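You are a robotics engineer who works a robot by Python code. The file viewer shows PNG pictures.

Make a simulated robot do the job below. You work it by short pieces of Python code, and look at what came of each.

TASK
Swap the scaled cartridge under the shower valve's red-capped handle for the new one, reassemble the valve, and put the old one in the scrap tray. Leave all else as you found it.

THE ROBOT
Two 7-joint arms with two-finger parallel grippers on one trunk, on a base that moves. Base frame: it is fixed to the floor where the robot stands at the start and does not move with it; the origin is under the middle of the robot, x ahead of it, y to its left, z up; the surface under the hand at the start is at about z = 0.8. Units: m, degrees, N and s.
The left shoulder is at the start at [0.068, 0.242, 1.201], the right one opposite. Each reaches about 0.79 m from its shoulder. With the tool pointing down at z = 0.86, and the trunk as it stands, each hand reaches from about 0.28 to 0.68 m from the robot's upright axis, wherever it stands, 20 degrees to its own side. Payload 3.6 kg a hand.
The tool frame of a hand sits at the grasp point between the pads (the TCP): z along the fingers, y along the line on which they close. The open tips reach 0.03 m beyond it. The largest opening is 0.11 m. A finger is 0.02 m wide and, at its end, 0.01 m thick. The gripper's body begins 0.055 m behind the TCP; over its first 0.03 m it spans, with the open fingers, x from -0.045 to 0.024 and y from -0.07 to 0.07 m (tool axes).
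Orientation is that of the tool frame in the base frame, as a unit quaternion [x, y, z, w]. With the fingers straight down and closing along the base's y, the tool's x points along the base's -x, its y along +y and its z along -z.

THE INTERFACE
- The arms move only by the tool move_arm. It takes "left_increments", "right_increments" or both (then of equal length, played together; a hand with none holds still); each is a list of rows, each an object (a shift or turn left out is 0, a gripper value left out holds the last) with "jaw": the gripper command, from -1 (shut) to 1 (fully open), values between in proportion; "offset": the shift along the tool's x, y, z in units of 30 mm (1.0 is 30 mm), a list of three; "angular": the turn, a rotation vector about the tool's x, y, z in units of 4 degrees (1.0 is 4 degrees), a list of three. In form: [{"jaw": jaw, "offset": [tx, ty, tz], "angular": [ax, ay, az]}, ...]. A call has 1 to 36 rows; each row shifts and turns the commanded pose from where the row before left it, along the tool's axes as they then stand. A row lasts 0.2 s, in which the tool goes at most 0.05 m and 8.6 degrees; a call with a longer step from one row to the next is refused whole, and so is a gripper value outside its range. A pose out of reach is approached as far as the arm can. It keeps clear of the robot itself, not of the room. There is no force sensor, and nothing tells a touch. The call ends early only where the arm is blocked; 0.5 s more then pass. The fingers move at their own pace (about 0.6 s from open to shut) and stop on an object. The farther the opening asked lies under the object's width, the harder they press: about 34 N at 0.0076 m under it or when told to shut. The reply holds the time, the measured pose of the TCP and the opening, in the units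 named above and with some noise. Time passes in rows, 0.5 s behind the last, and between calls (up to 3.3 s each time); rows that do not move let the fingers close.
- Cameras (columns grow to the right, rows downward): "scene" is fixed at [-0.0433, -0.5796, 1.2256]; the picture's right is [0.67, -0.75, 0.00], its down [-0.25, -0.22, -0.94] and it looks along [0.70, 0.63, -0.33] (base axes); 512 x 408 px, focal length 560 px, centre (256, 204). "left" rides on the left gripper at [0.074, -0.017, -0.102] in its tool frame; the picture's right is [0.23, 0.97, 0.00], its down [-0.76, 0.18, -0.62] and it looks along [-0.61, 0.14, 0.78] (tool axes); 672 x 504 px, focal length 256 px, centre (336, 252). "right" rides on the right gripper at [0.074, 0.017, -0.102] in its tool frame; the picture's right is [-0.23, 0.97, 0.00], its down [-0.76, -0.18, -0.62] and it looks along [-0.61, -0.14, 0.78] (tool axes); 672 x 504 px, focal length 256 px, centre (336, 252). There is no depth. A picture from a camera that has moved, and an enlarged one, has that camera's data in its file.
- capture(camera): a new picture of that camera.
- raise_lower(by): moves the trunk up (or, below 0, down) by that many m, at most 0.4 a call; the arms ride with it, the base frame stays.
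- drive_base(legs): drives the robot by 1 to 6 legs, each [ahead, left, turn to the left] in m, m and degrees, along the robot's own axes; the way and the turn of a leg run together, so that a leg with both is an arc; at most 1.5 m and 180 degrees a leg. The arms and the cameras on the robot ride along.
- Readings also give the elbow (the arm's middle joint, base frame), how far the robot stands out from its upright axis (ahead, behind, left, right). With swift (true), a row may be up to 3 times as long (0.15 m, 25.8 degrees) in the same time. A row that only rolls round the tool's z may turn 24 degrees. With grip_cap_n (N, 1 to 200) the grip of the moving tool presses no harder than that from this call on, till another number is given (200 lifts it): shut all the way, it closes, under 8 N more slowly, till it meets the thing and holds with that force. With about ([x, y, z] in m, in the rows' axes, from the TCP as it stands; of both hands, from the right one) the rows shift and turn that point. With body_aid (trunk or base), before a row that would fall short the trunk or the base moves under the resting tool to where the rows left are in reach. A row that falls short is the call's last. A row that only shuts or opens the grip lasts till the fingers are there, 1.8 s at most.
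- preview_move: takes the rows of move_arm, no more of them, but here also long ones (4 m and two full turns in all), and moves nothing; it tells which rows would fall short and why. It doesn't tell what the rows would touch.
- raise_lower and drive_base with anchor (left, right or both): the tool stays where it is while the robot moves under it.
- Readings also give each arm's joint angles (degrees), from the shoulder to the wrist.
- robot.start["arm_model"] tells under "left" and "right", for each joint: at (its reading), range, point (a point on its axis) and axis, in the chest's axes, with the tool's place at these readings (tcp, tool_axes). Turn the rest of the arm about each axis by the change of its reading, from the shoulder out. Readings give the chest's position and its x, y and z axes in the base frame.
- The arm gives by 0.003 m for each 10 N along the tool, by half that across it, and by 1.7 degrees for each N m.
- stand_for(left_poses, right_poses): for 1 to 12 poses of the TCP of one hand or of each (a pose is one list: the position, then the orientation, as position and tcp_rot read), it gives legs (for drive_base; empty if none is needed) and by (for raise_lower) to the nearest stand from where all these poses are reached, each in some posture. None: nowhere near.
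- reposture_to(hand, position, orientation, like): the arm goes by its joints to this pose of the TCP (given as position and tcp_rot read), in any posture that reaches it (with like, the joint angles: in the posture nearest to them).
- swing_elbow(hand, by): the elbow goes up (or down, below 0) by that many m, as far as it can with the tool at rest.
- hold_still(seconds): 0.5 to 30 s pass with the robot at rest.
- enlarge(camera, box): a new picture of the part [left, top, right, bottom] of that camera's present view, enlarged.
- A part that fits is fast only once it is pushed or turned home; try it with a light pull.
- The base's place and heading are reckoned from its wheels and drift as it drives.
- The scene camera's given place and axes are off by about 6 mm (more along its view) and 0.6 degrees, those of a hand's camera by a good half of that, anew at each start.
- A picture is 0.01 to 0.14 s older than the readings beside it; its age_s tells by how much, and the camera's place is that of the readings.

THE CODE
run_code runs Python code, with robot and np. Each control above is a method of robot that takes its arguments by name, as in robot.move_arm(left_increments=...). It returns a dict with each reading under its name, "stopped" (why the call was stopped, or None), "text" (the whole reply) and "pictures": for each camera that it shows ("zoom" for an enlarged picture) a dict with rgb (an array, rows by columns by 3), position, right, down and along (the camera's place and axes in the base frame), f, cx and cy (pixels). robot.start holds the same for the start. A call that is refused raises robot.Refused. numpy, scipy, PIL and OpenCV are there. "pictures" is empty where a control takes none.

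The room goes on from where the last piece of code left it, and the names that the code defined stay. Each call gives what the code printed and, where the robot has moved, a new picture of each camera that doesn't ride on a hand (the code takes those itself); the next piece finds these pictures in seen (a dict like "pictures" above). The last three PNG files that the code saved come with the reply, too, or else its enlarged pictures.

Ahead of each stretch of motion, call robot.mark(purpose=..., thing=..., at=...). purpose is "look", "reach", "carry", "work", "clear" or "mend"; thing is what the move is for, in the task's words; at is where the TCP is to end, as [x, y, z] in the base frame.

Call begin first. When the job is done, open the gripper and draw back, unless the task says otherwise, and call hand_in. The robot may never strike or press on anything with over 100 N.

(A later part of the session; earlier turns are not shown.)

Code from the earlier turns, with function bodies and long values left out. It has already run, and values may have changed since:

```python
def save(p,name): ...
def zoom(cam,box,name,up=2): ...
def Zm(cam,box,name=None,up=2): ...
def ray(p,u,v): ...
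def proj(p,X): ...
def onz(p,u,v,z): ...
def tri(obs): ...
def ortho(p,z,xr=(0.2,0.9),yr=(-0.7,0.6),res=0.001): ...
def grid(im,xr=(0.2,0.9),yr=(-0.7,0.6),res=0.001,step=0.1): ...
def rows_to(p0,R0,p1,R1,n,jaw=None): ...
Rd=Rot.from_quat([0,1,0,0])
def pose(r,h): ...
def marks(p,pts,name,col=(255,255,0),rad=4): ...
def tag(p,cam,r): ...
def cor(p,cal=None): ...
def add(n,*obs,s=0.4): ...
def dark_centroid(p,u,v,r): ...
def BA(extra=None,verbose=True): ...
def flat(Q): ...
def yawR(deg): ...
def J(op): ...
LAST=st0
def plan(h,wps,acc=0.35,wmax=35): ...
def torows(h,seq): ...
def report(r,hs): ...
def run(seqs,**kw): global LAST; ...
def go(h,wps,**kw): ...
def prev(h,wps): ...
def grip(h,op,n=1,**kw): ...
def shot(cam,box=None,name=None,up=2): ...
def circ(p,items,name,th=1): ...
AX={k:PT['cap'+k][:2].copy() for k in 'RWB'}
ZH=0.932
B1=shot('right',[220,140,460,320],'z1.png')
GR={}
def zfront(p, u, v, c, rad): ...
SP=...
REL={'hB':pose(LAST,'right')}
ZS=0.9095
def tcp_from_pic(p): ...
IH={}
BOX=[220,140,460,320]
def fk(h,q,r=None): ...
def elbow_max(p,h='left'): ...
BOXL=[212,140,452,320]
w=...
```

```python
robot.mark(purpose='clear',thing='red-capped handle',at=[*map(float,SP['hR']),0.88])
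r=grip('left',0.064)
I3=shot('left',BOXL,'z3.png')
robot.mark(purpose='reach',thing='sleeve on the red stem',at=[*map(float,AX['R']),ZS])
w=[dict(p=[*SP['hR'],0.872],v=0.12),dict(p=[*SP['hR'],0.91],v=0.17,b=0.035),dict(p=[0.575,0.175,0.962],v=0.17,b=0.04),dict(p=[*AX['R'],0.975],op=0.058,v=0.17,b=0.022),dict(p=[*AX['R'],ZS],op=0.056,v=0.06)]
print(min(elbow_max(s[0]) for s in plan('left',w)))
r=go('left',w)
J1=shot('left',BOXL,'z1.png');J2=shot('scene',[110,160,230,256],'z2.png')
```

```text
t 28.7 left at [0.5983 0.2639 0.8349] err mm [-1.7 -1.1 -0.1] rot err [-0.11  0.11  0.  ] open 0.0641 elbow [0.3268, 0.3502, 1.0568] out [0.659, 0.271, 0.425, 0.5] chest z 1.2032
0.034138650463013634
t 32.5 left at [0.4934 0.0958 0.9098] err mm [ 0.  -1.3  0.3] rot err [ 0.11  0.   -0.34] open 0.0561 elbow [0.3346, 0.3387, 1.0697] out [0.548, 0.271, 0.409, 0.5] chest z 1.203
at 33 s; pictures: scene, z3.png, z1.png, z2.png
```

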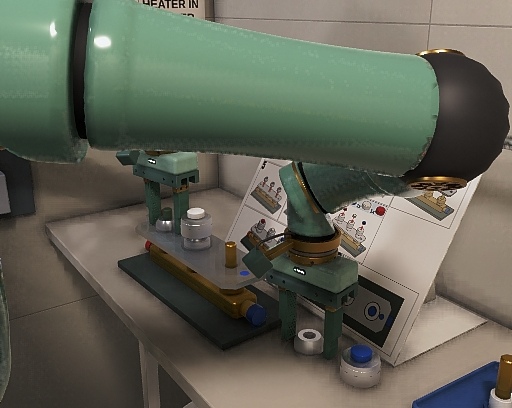

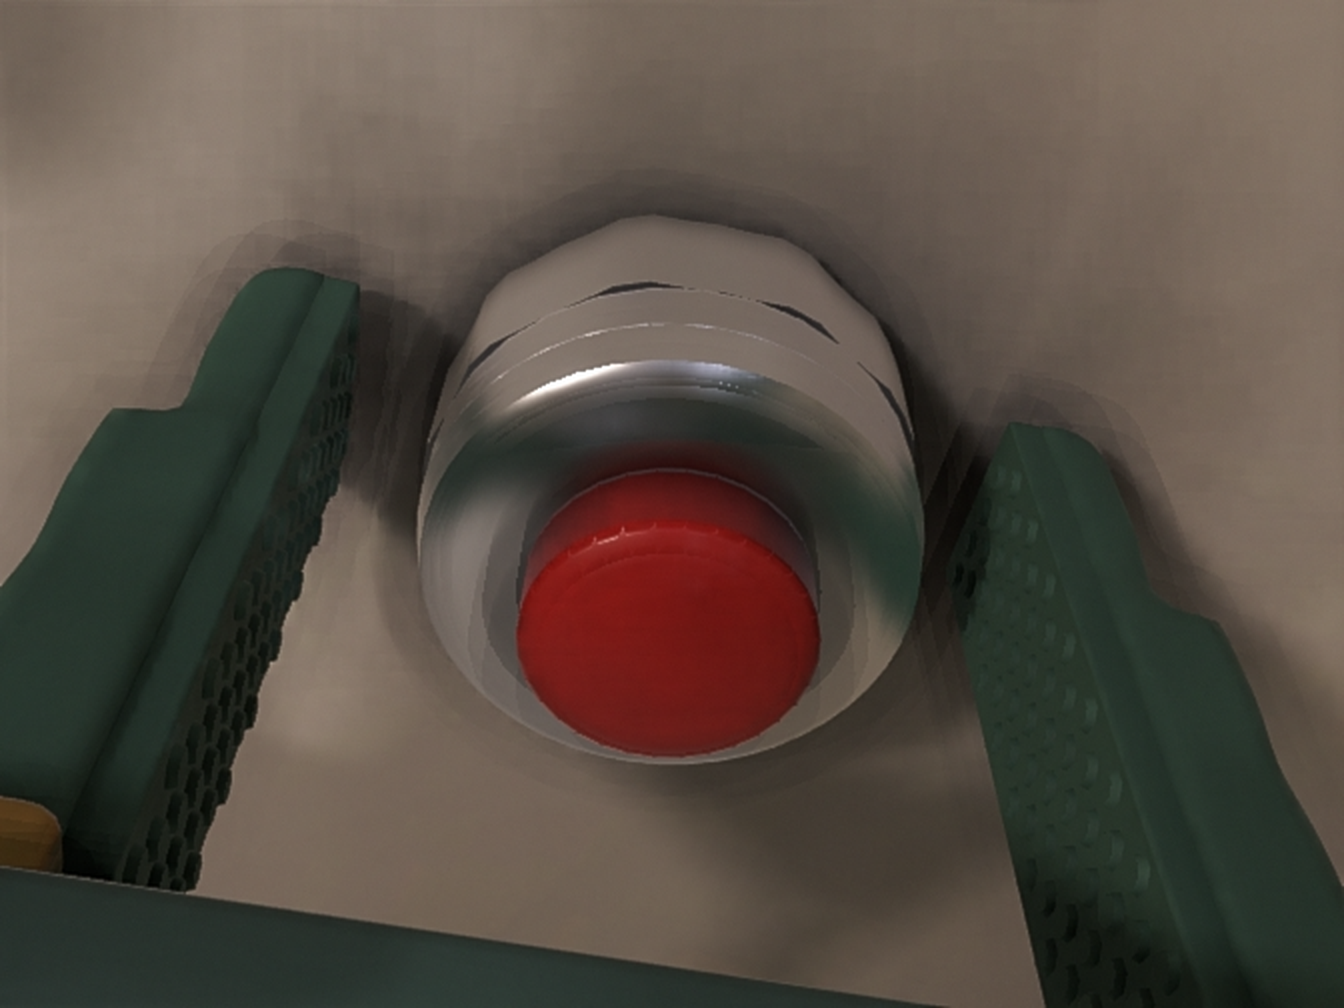

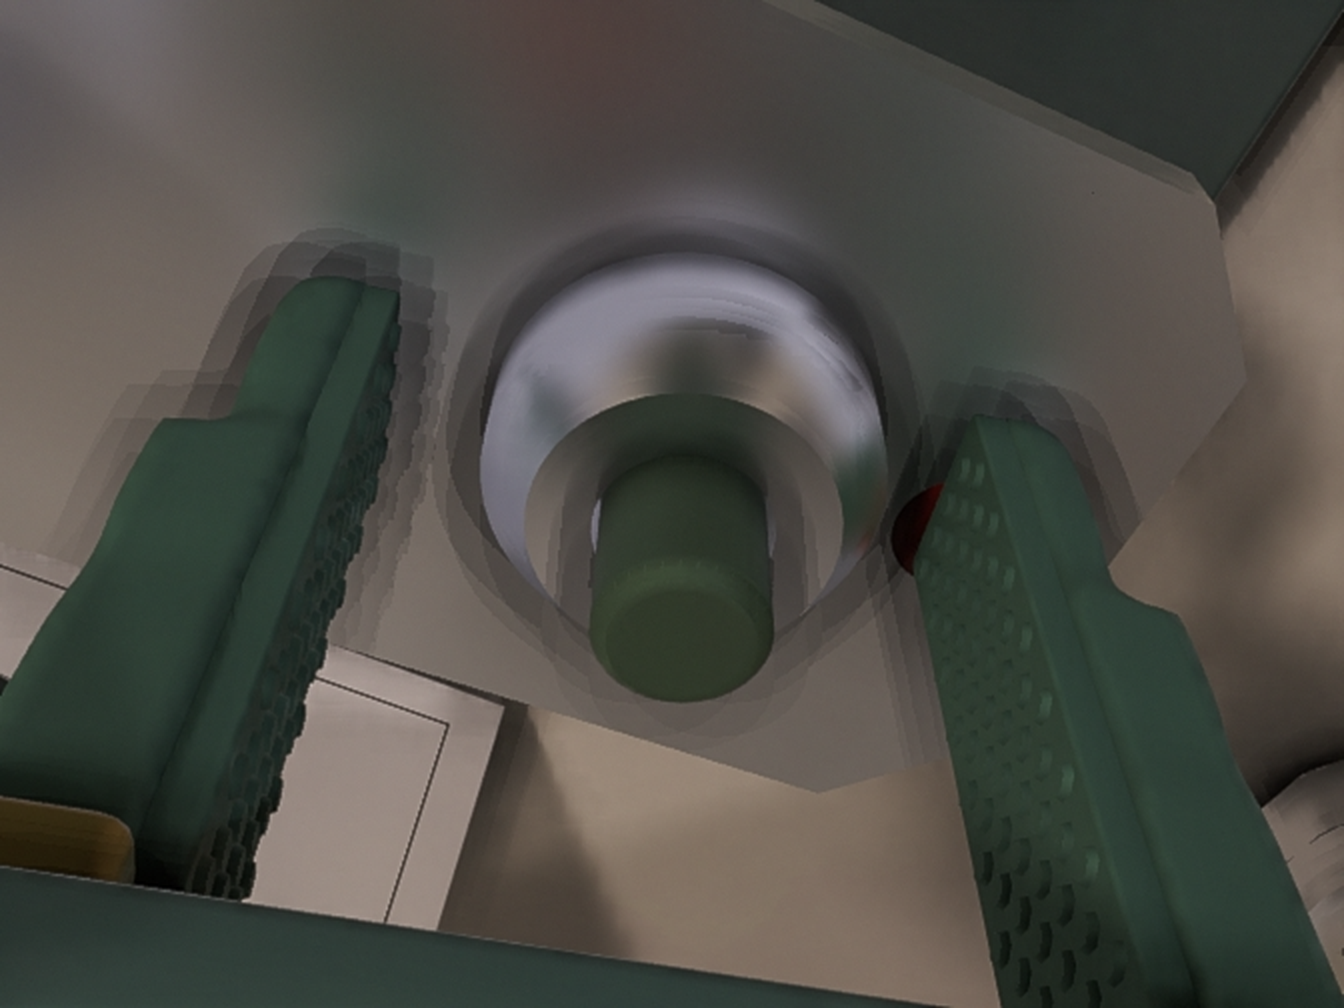

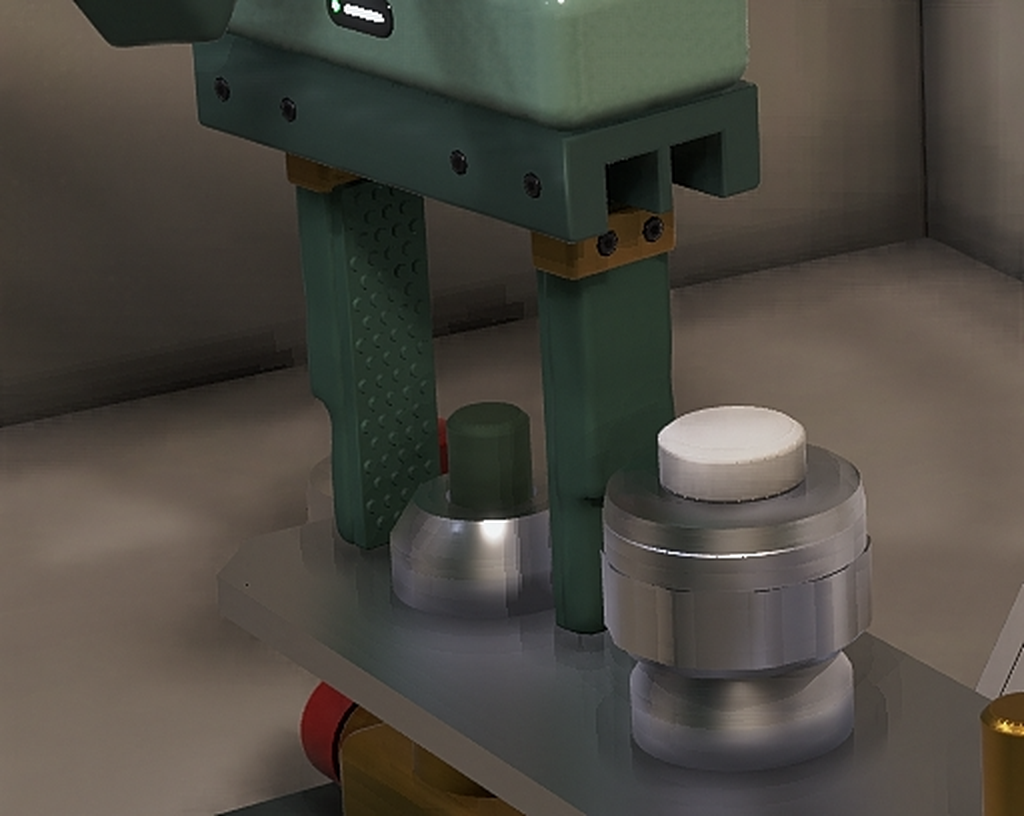

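```python
r=grip('left',0.0)
GR['sR']=pose(LAST,'left');IH['sR']=shot('left',BOXL)
robot.mark(purpose='carry',thing='sleeve from the red stem',at=[*map(float,SP['sR']),0.8318])
w=[dict(p=[*AX['R'],ZS+0.01],v=0.03),dict(p=[*AX['R'],0.951],v=0.06),dict(p=[*AX['R'],0.968],v=0.1,b=0.017),dict(p=[*SP['sR'],0.95],v=0.17,b=0.04),dict(p=[*SP['sR'],0.846],v=0.13),dict(p=[*SP['sR'],0.8318],v=0.03)]
print(min(elbow_max(s[0]) for s in plan('left',w)))
r=go('left',w)
REL['sR']=pose(LAST,'left');J3=shot('left',BOXL,'z1.png');J4=shot('scene',[110,160,230,256],'z2.png')
```

```text
t 33.1 left at [0.4921 0.0972 0.9089] err mm [-1.3  0.1 -0.6] rot err [ 0.23  0.11 -0.34] open 0.0387 elbow [0.3375, 0.3363, 1.0711] out [0.548, 0.271, 0.409, 0.5] chest z 1.203
0.05320794728368912
t 36.9 left at [0.6    0.1889 0.8319] err mm [ 0.  -1.1  0.1] rot err [ 0.11  0.11 -0.34] open 0.0387 elbow [0.3361, 0.3091, 1.0564] out [0.658, 0.271, 0.386, 0.5] chest z 1.2029
at 37 s; pictures: scene, z1.png, z2.png
```

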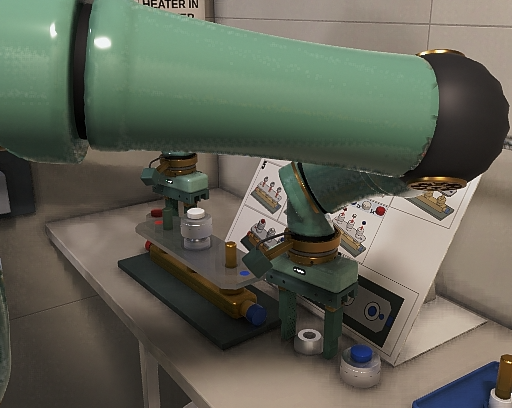

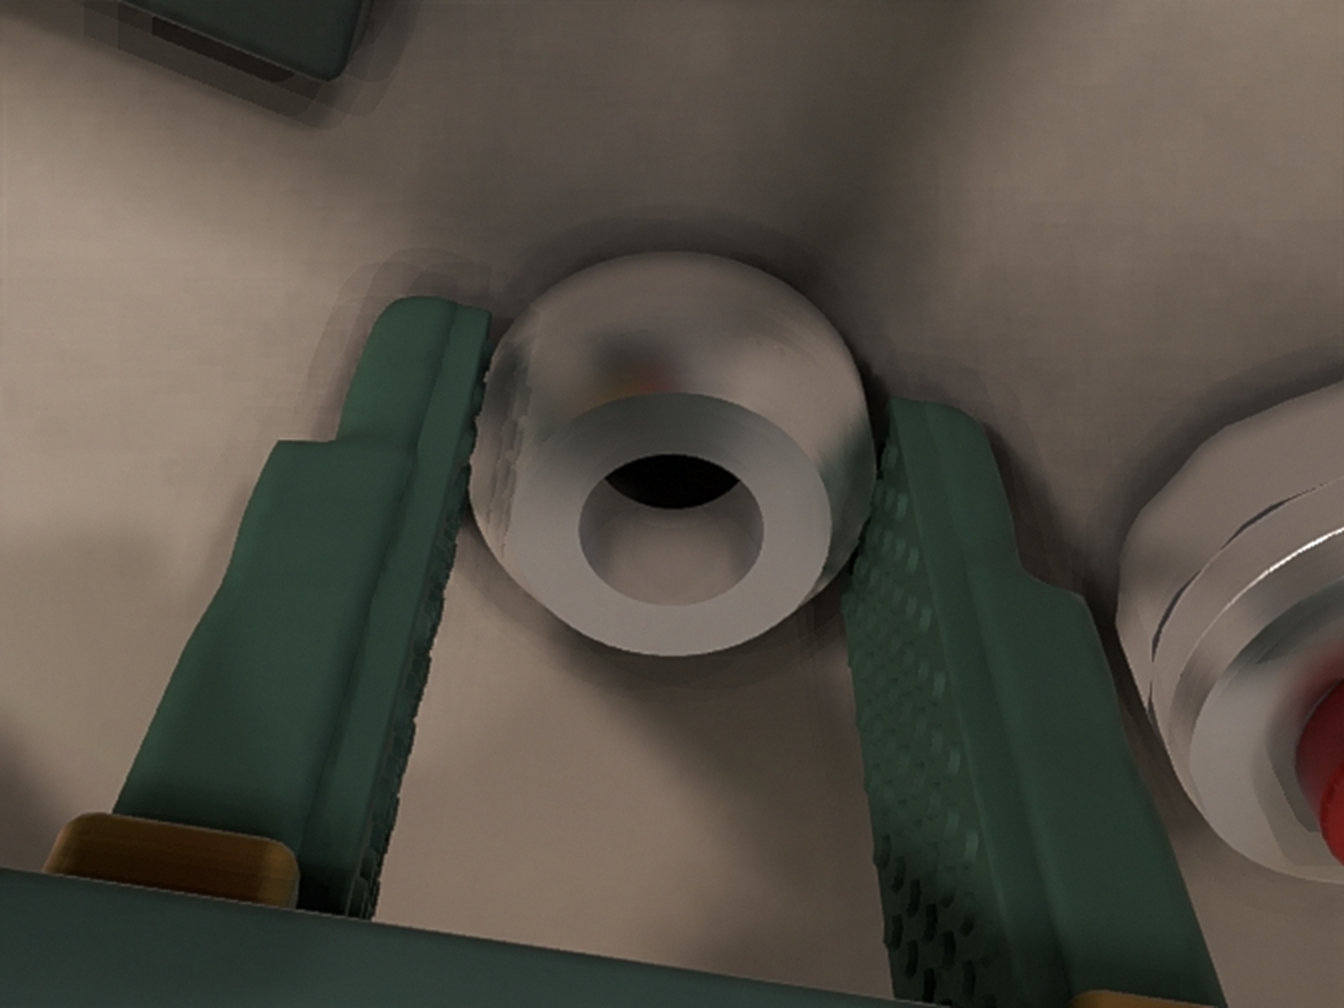

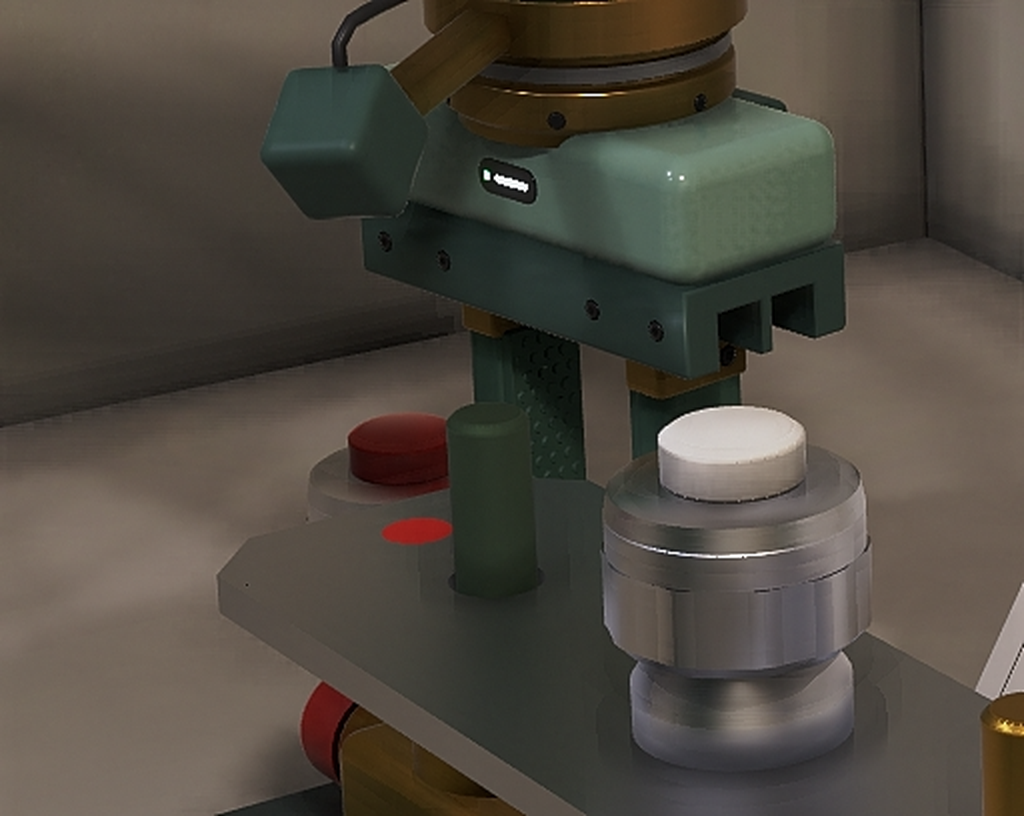

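```python
robot.mark(purpose='clear',thing='sleeve from the red stem',at=[*map(float,SP['sR']),0.8318])
r=grip('left',0.056)
J5=shot('left',BOXL)
robot.mark(purpose='reach',thing='white-capped handle',at=[*map(float,AX['W']),ZH])
w=[dict(p=[*SP['sB'],0.87],v=0.15),dict(p=[*SP['sB'],0.985],b=0.07,op=0.064),dict(p=[*AX['W'],0.995],op=0.066,b=0.025),dict(p=[*AX['W'],ZH],op=0.063,v=0.07)]
r=go('right',w)
K1=shot('right',BOX,'z1.png');K2=shot('scene',[140,170,260,266],'z2.png')
```

```text
t 37.4 left at [0.5983 0.189  0.8325] err mm [-1.7 -1.   0.7] rot err [ 0.11  0.11 -0.34] open 0.0558 elbow [0.3365, 0.3088, 1.0532] out [0.657, 0.271, 0.387, 0.5] chest z 1.2029
t 41.0 right at [0.4777 0.0092 0.9335] err mm [-0.1  0.6  1.5] rot err [-0.23  0.11 -0.11] open 0.0634 elbow [0.3814, -0.2532, 1.1957] out [0.658, 0.271, 0.386, 0.321] chest z 1.2029
at 41 s; pictures: scene, z1.png, z2.png
```

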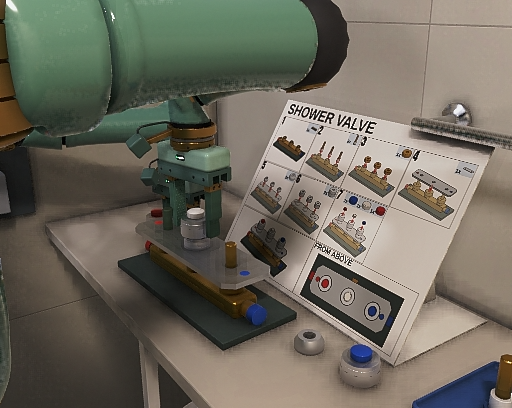

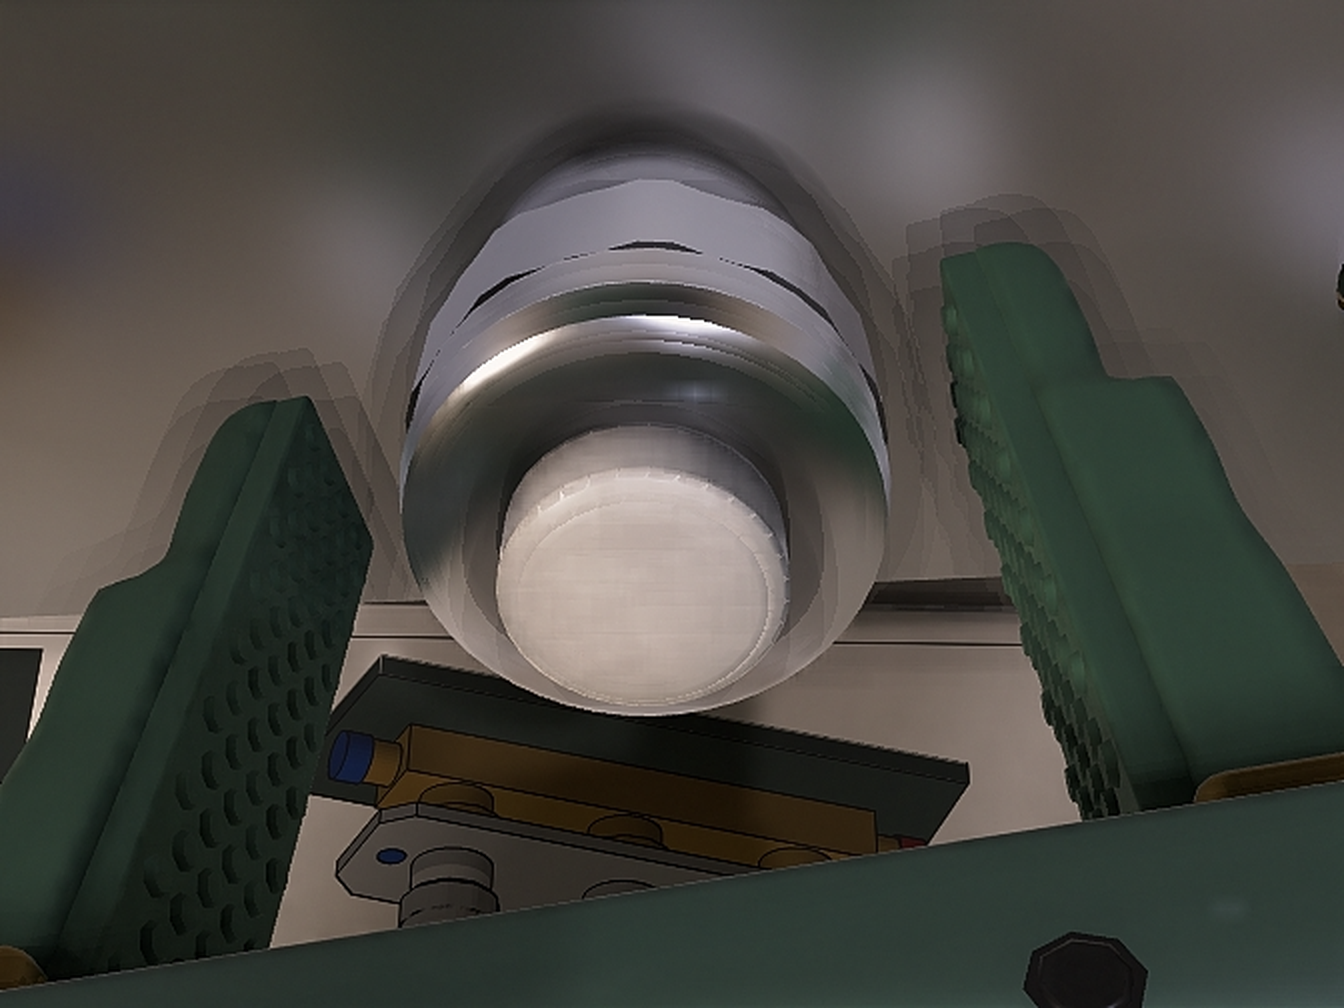

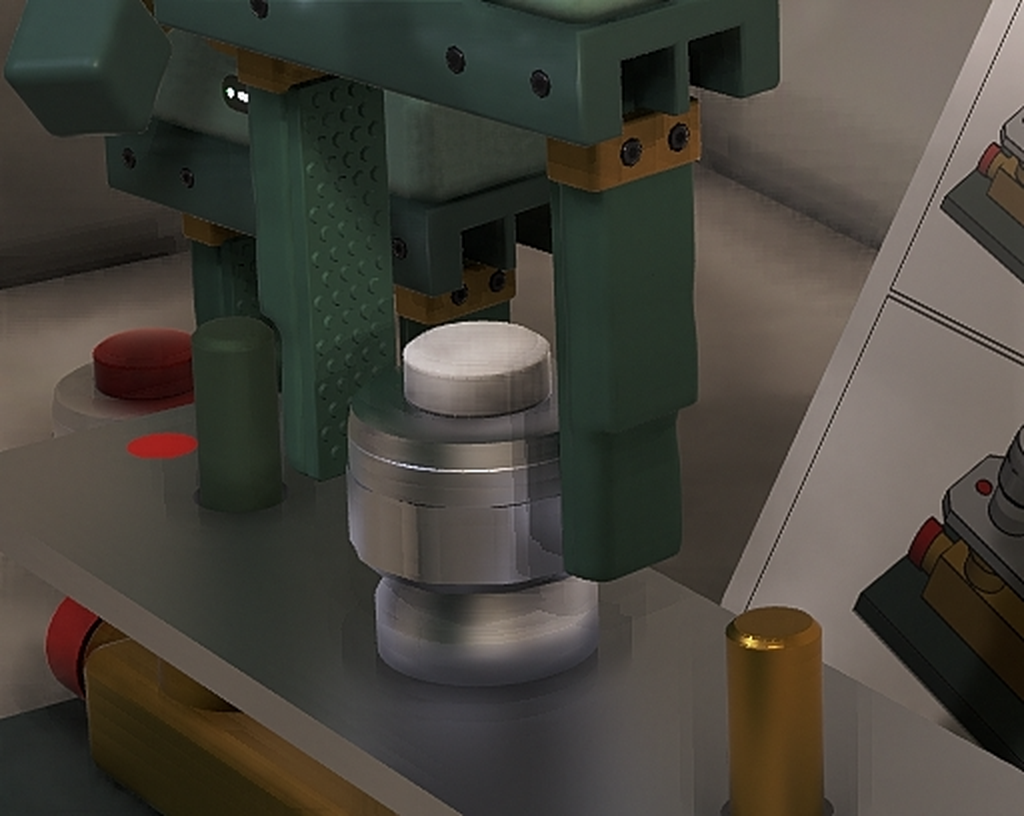

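```python
IH['hB']=B1
r=grip('right',0.0)
GR['hW']=pose(LAST,'right');IH['hW']=shot('right',BOX)
zz=0.834+(GR['hW'][0][2]-0.932)*0.6
robot.mark(purpose='carry',thing='white-capped handle',at=[*map(float,SP['hW']),float(zz)])
w=[dict(p=[*AX['W'],ZH+0.008],v=0.03),dict(p=[*AX['W'],0.957],v=0.06),dict(p=[*AX['W'],0.982],v=0.12,b=0.025),dict(p=[*SP['hW'],0.965],b=0.08),dict(p=[*SP['hW'],0.85],v=0.15),dict(p=[*SP['hW'],zz],v=0.03)]
r=go('right',w)
REL['hW']=pose(LAST,'right');K3=shot('right',BOX,'z1.png');K4=shot('scene',[270,290,418,408],'z2.png')
```

```text
t 41.9 right at [0.4758 0.0079 0.9347] err mm [-2.  -0.7  2.7] rot err [ 0.11 -0.23  0.  ] open 0.0469 elbow [0.3817, -0.2579, 1.1984] out [0.658, 0.271, 0.386, 0.323] chest z 1.2029
t 46.0 right at [ 0.3932 -0.2981  0.8377] err mm [-1.8  1.9  2.1] rot err [ 0.   -0.11  0.  ] open 0.0469 elbow [0.2406, -0.4991, 1.1698] out [0.658, 0.271, 0.384, 0.574] chest z 1.2054
at 46 s; pictures: scene, z1.png, z2.png
```

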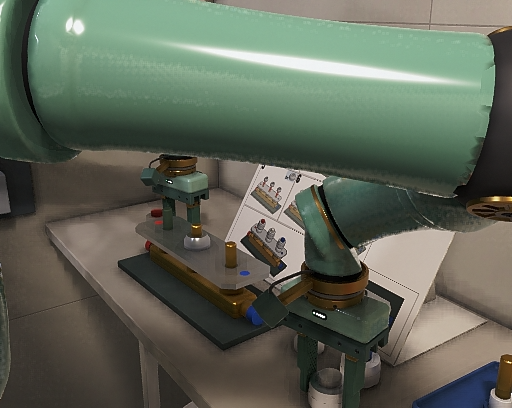

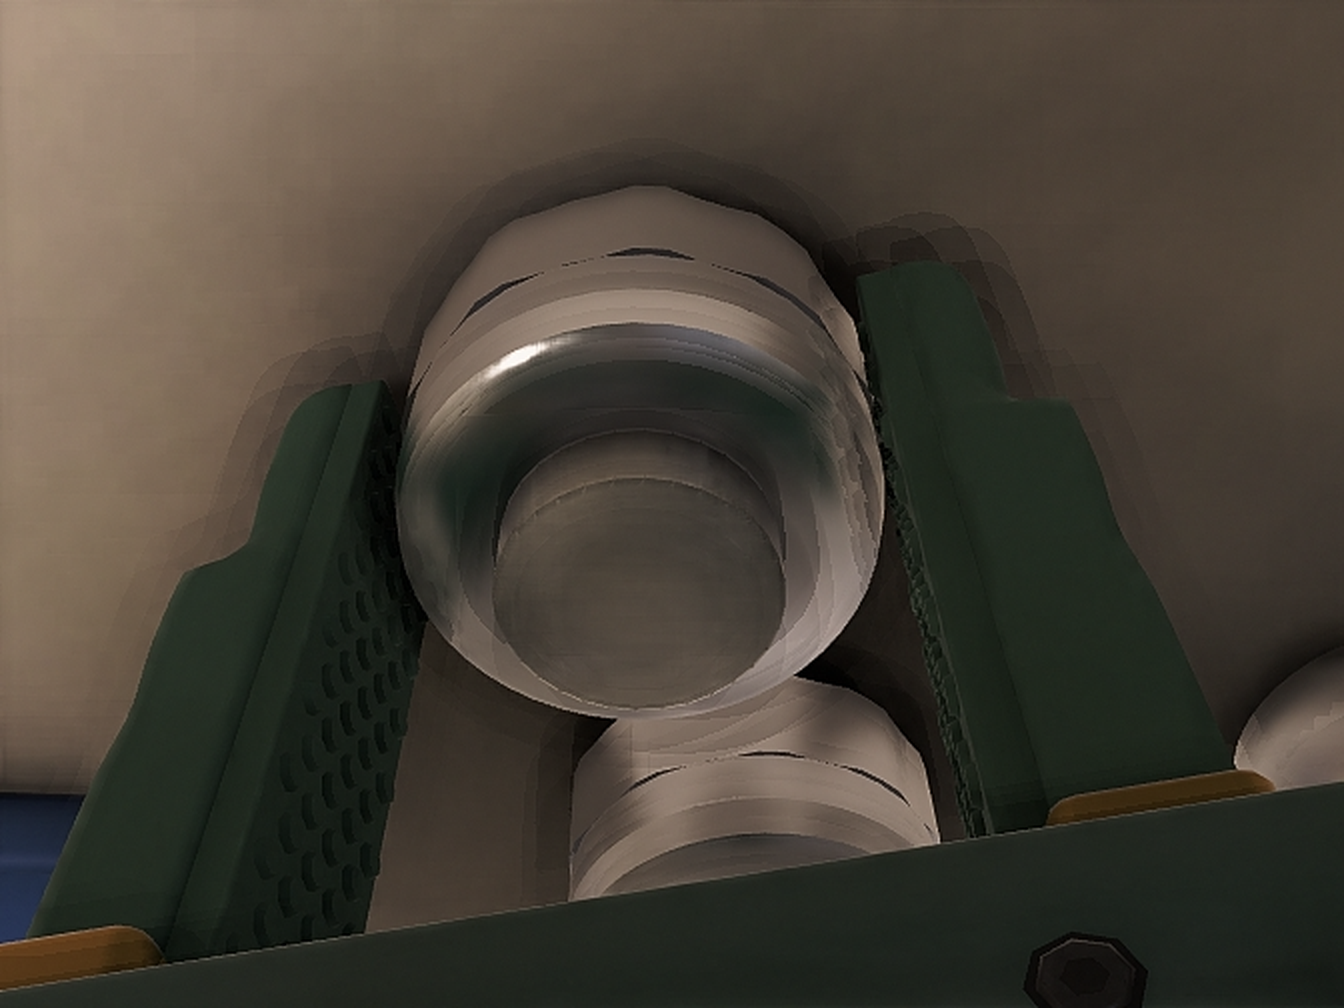

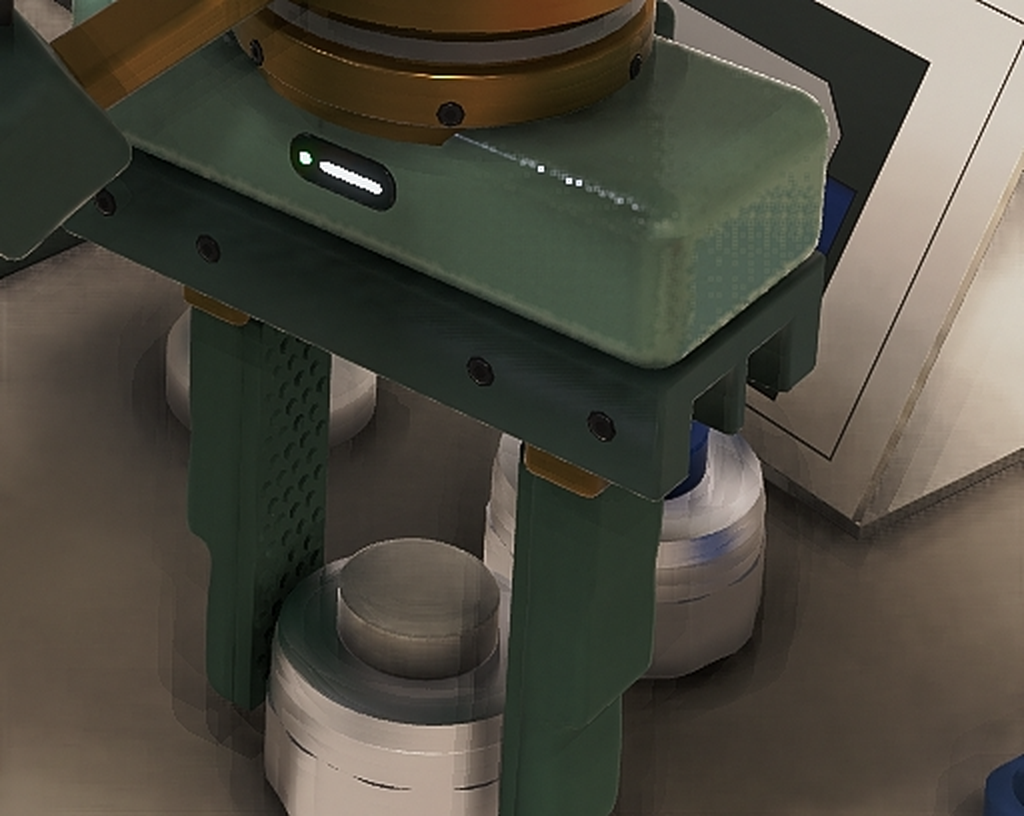

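```python
robot.mark(purpose='clear',thing='white-capped handle',at=[*map(float,SP['hW']),0.88])
r=grip('right',0.064)
K5=shot('right',BOX,'z3.png')
robot.mark(purpose='reach',thing='sleeve on the middle stem',at=[*map(float,AX['W']),ZS])
w=[dict(p=[*SP['hW'],0.875],v=0.15),dict(p=[*SP['hW'],0.97],b=0.08),dict(p=[*AX['W'],0.98],op=0.058,b=0.025),dict(p=[*AX['W'],ZS+0.001],op=0.056,v=0.06)]
r=go('right',w)
M1=shot('right',BOX,'z1.png');M2=shot('scene',[140,170,260,266],'z2.png')
```

```text
t 46.6 right at [ 0.3945 -0.2989  0.8351] err mm [-0.5  1.1 -0.5] rot err [-0.11  0.   -0.11] open 0.0642 elbow [0.2432, -0.4985, 1.1664] out [0.658, 0.271, 0.384, 0.574] chest z 1.2053
t 51.0 right at [0.4762 0.0082 0.9109] err mm [-1.6 -0.4  0.4] rot err [ 0.23  0.23 -0.23] open 0.0558 elbow [0.3785, -0.2531, 1.1791] out [0.658, 0.271, 0.384, 0.321] chest z 1.2053
at 51 s; pictures: scene, z3.png, z1.png, z2.png
```

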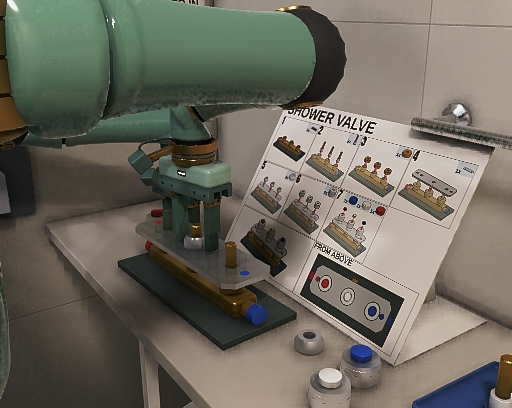

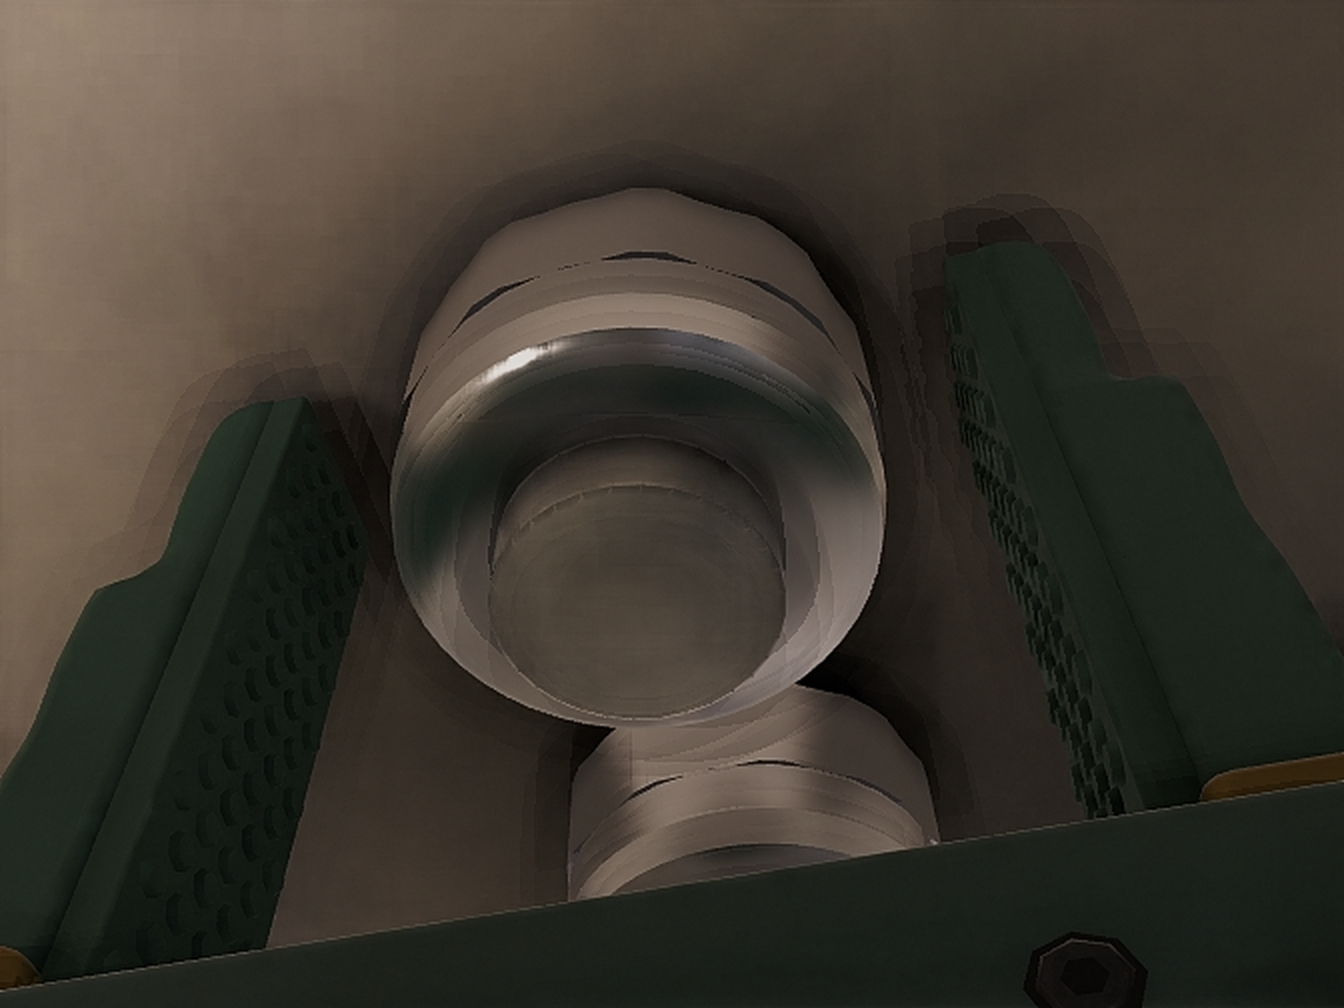

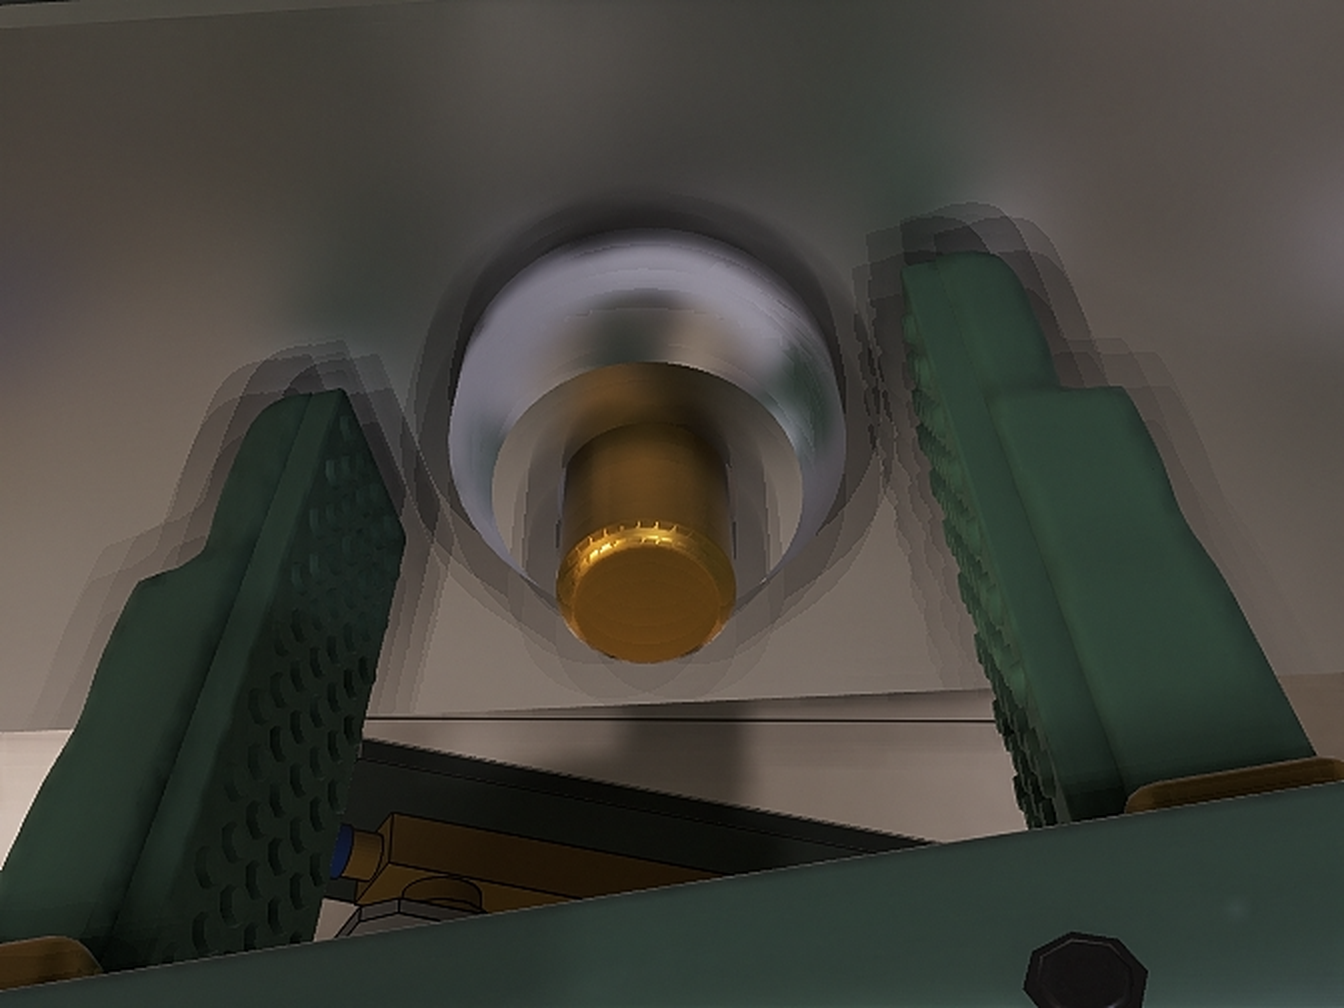

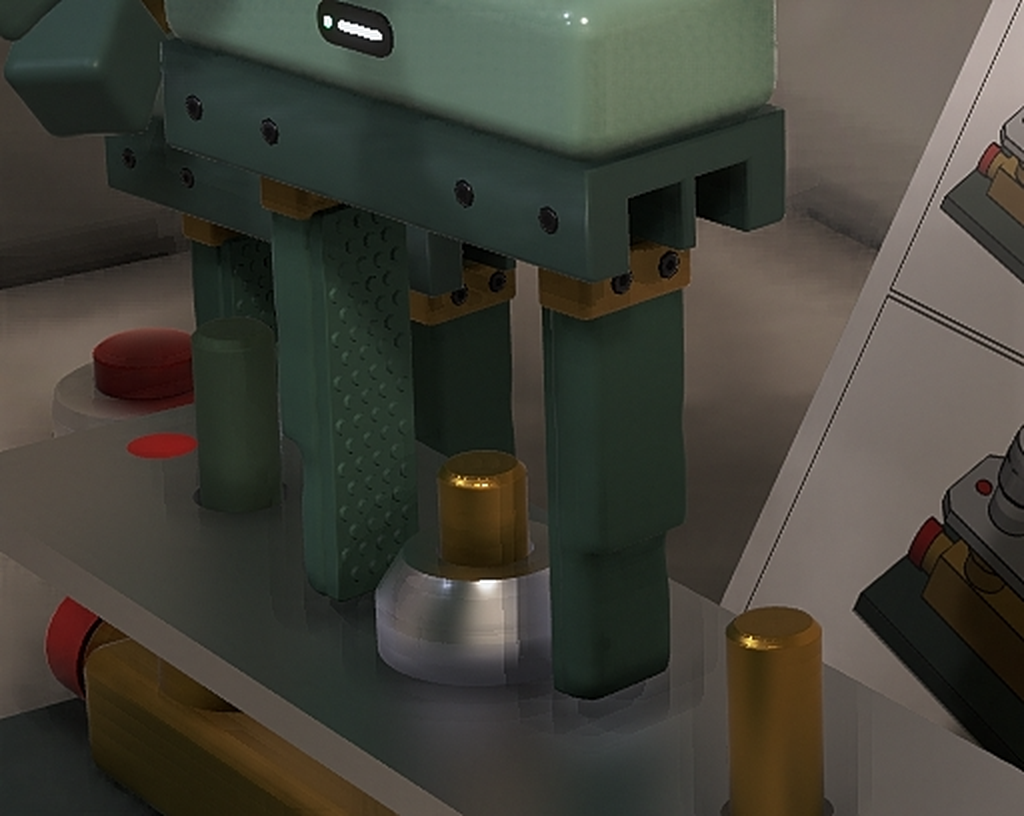

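```python
r=grip('right',0.0)
GR['sW']=pose(LAST,'right');IH['sW']=shot('right',BOX)
robot.mark(purpose='carry',thing='sleeve from the middle stem',at=[*map(float,SP['sW']),0.8325])
w=[dict(p=[*AX['W'],ZS+0.011],v=0.03),dict(p=[*AX['W'],0.952],v=0.06),dict(p=[*AX['W'],0.975],v=0.1,b=0.022),dict(p=[*SP['sW'],0.96],b=0.05),dict(p=[*SP['sW'],0.847],v=0.15),dict(p=[*SP['sW'],0.8325],v=0.03)]
r=go('right',w)
REL['sW']=pose(LAST,'right');M3=shot('right',BOX,'z1.png')
robot.mark(purpose='clear',thing='sleeve from the middle stem',at=[*map(float,SP['sW']),0.8325])
r=grip('right',0.057)
M4=shot('right',BOX,'z2.png');M5=shot('scene',[125,180,285,308],'z3.png')
```

```text
t 52.2 right at [0.476  0.0084 0.911 ] err mm [-1.8 -0.2  0.5] rot err [-0.11  0.   -0.23] open 0.0388 elbow [0.3785, -0.2531, 1.1791] out [0.658, 0.271, 0.384, 0.32] chest z 1.2053
t 56.5 right at [ 0.4088 -0.2159  0.8347] err mm [-1.2 -0.9  2.2] rot err [-0.11  0.   -0.23] open 0.0388 elbow [0.2976, -0.446, 1.1565] out [0.657, 0.271, 0.386, 0.521] chest z 1.2033
t 57.0 right at [ 0.4093 -0.2147  0.8336] err mm [-0.7  0.3  1.1] rot err [-0.11  0.   -0.23] open 0.0567 elbow [0.2977, -0.4464, 1.1558] out [0.657, 0.271, 0.386, 0.521] chest z 1.2033
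at 57 s; pictures: scene, z1.png, z2.png, z3.png
```

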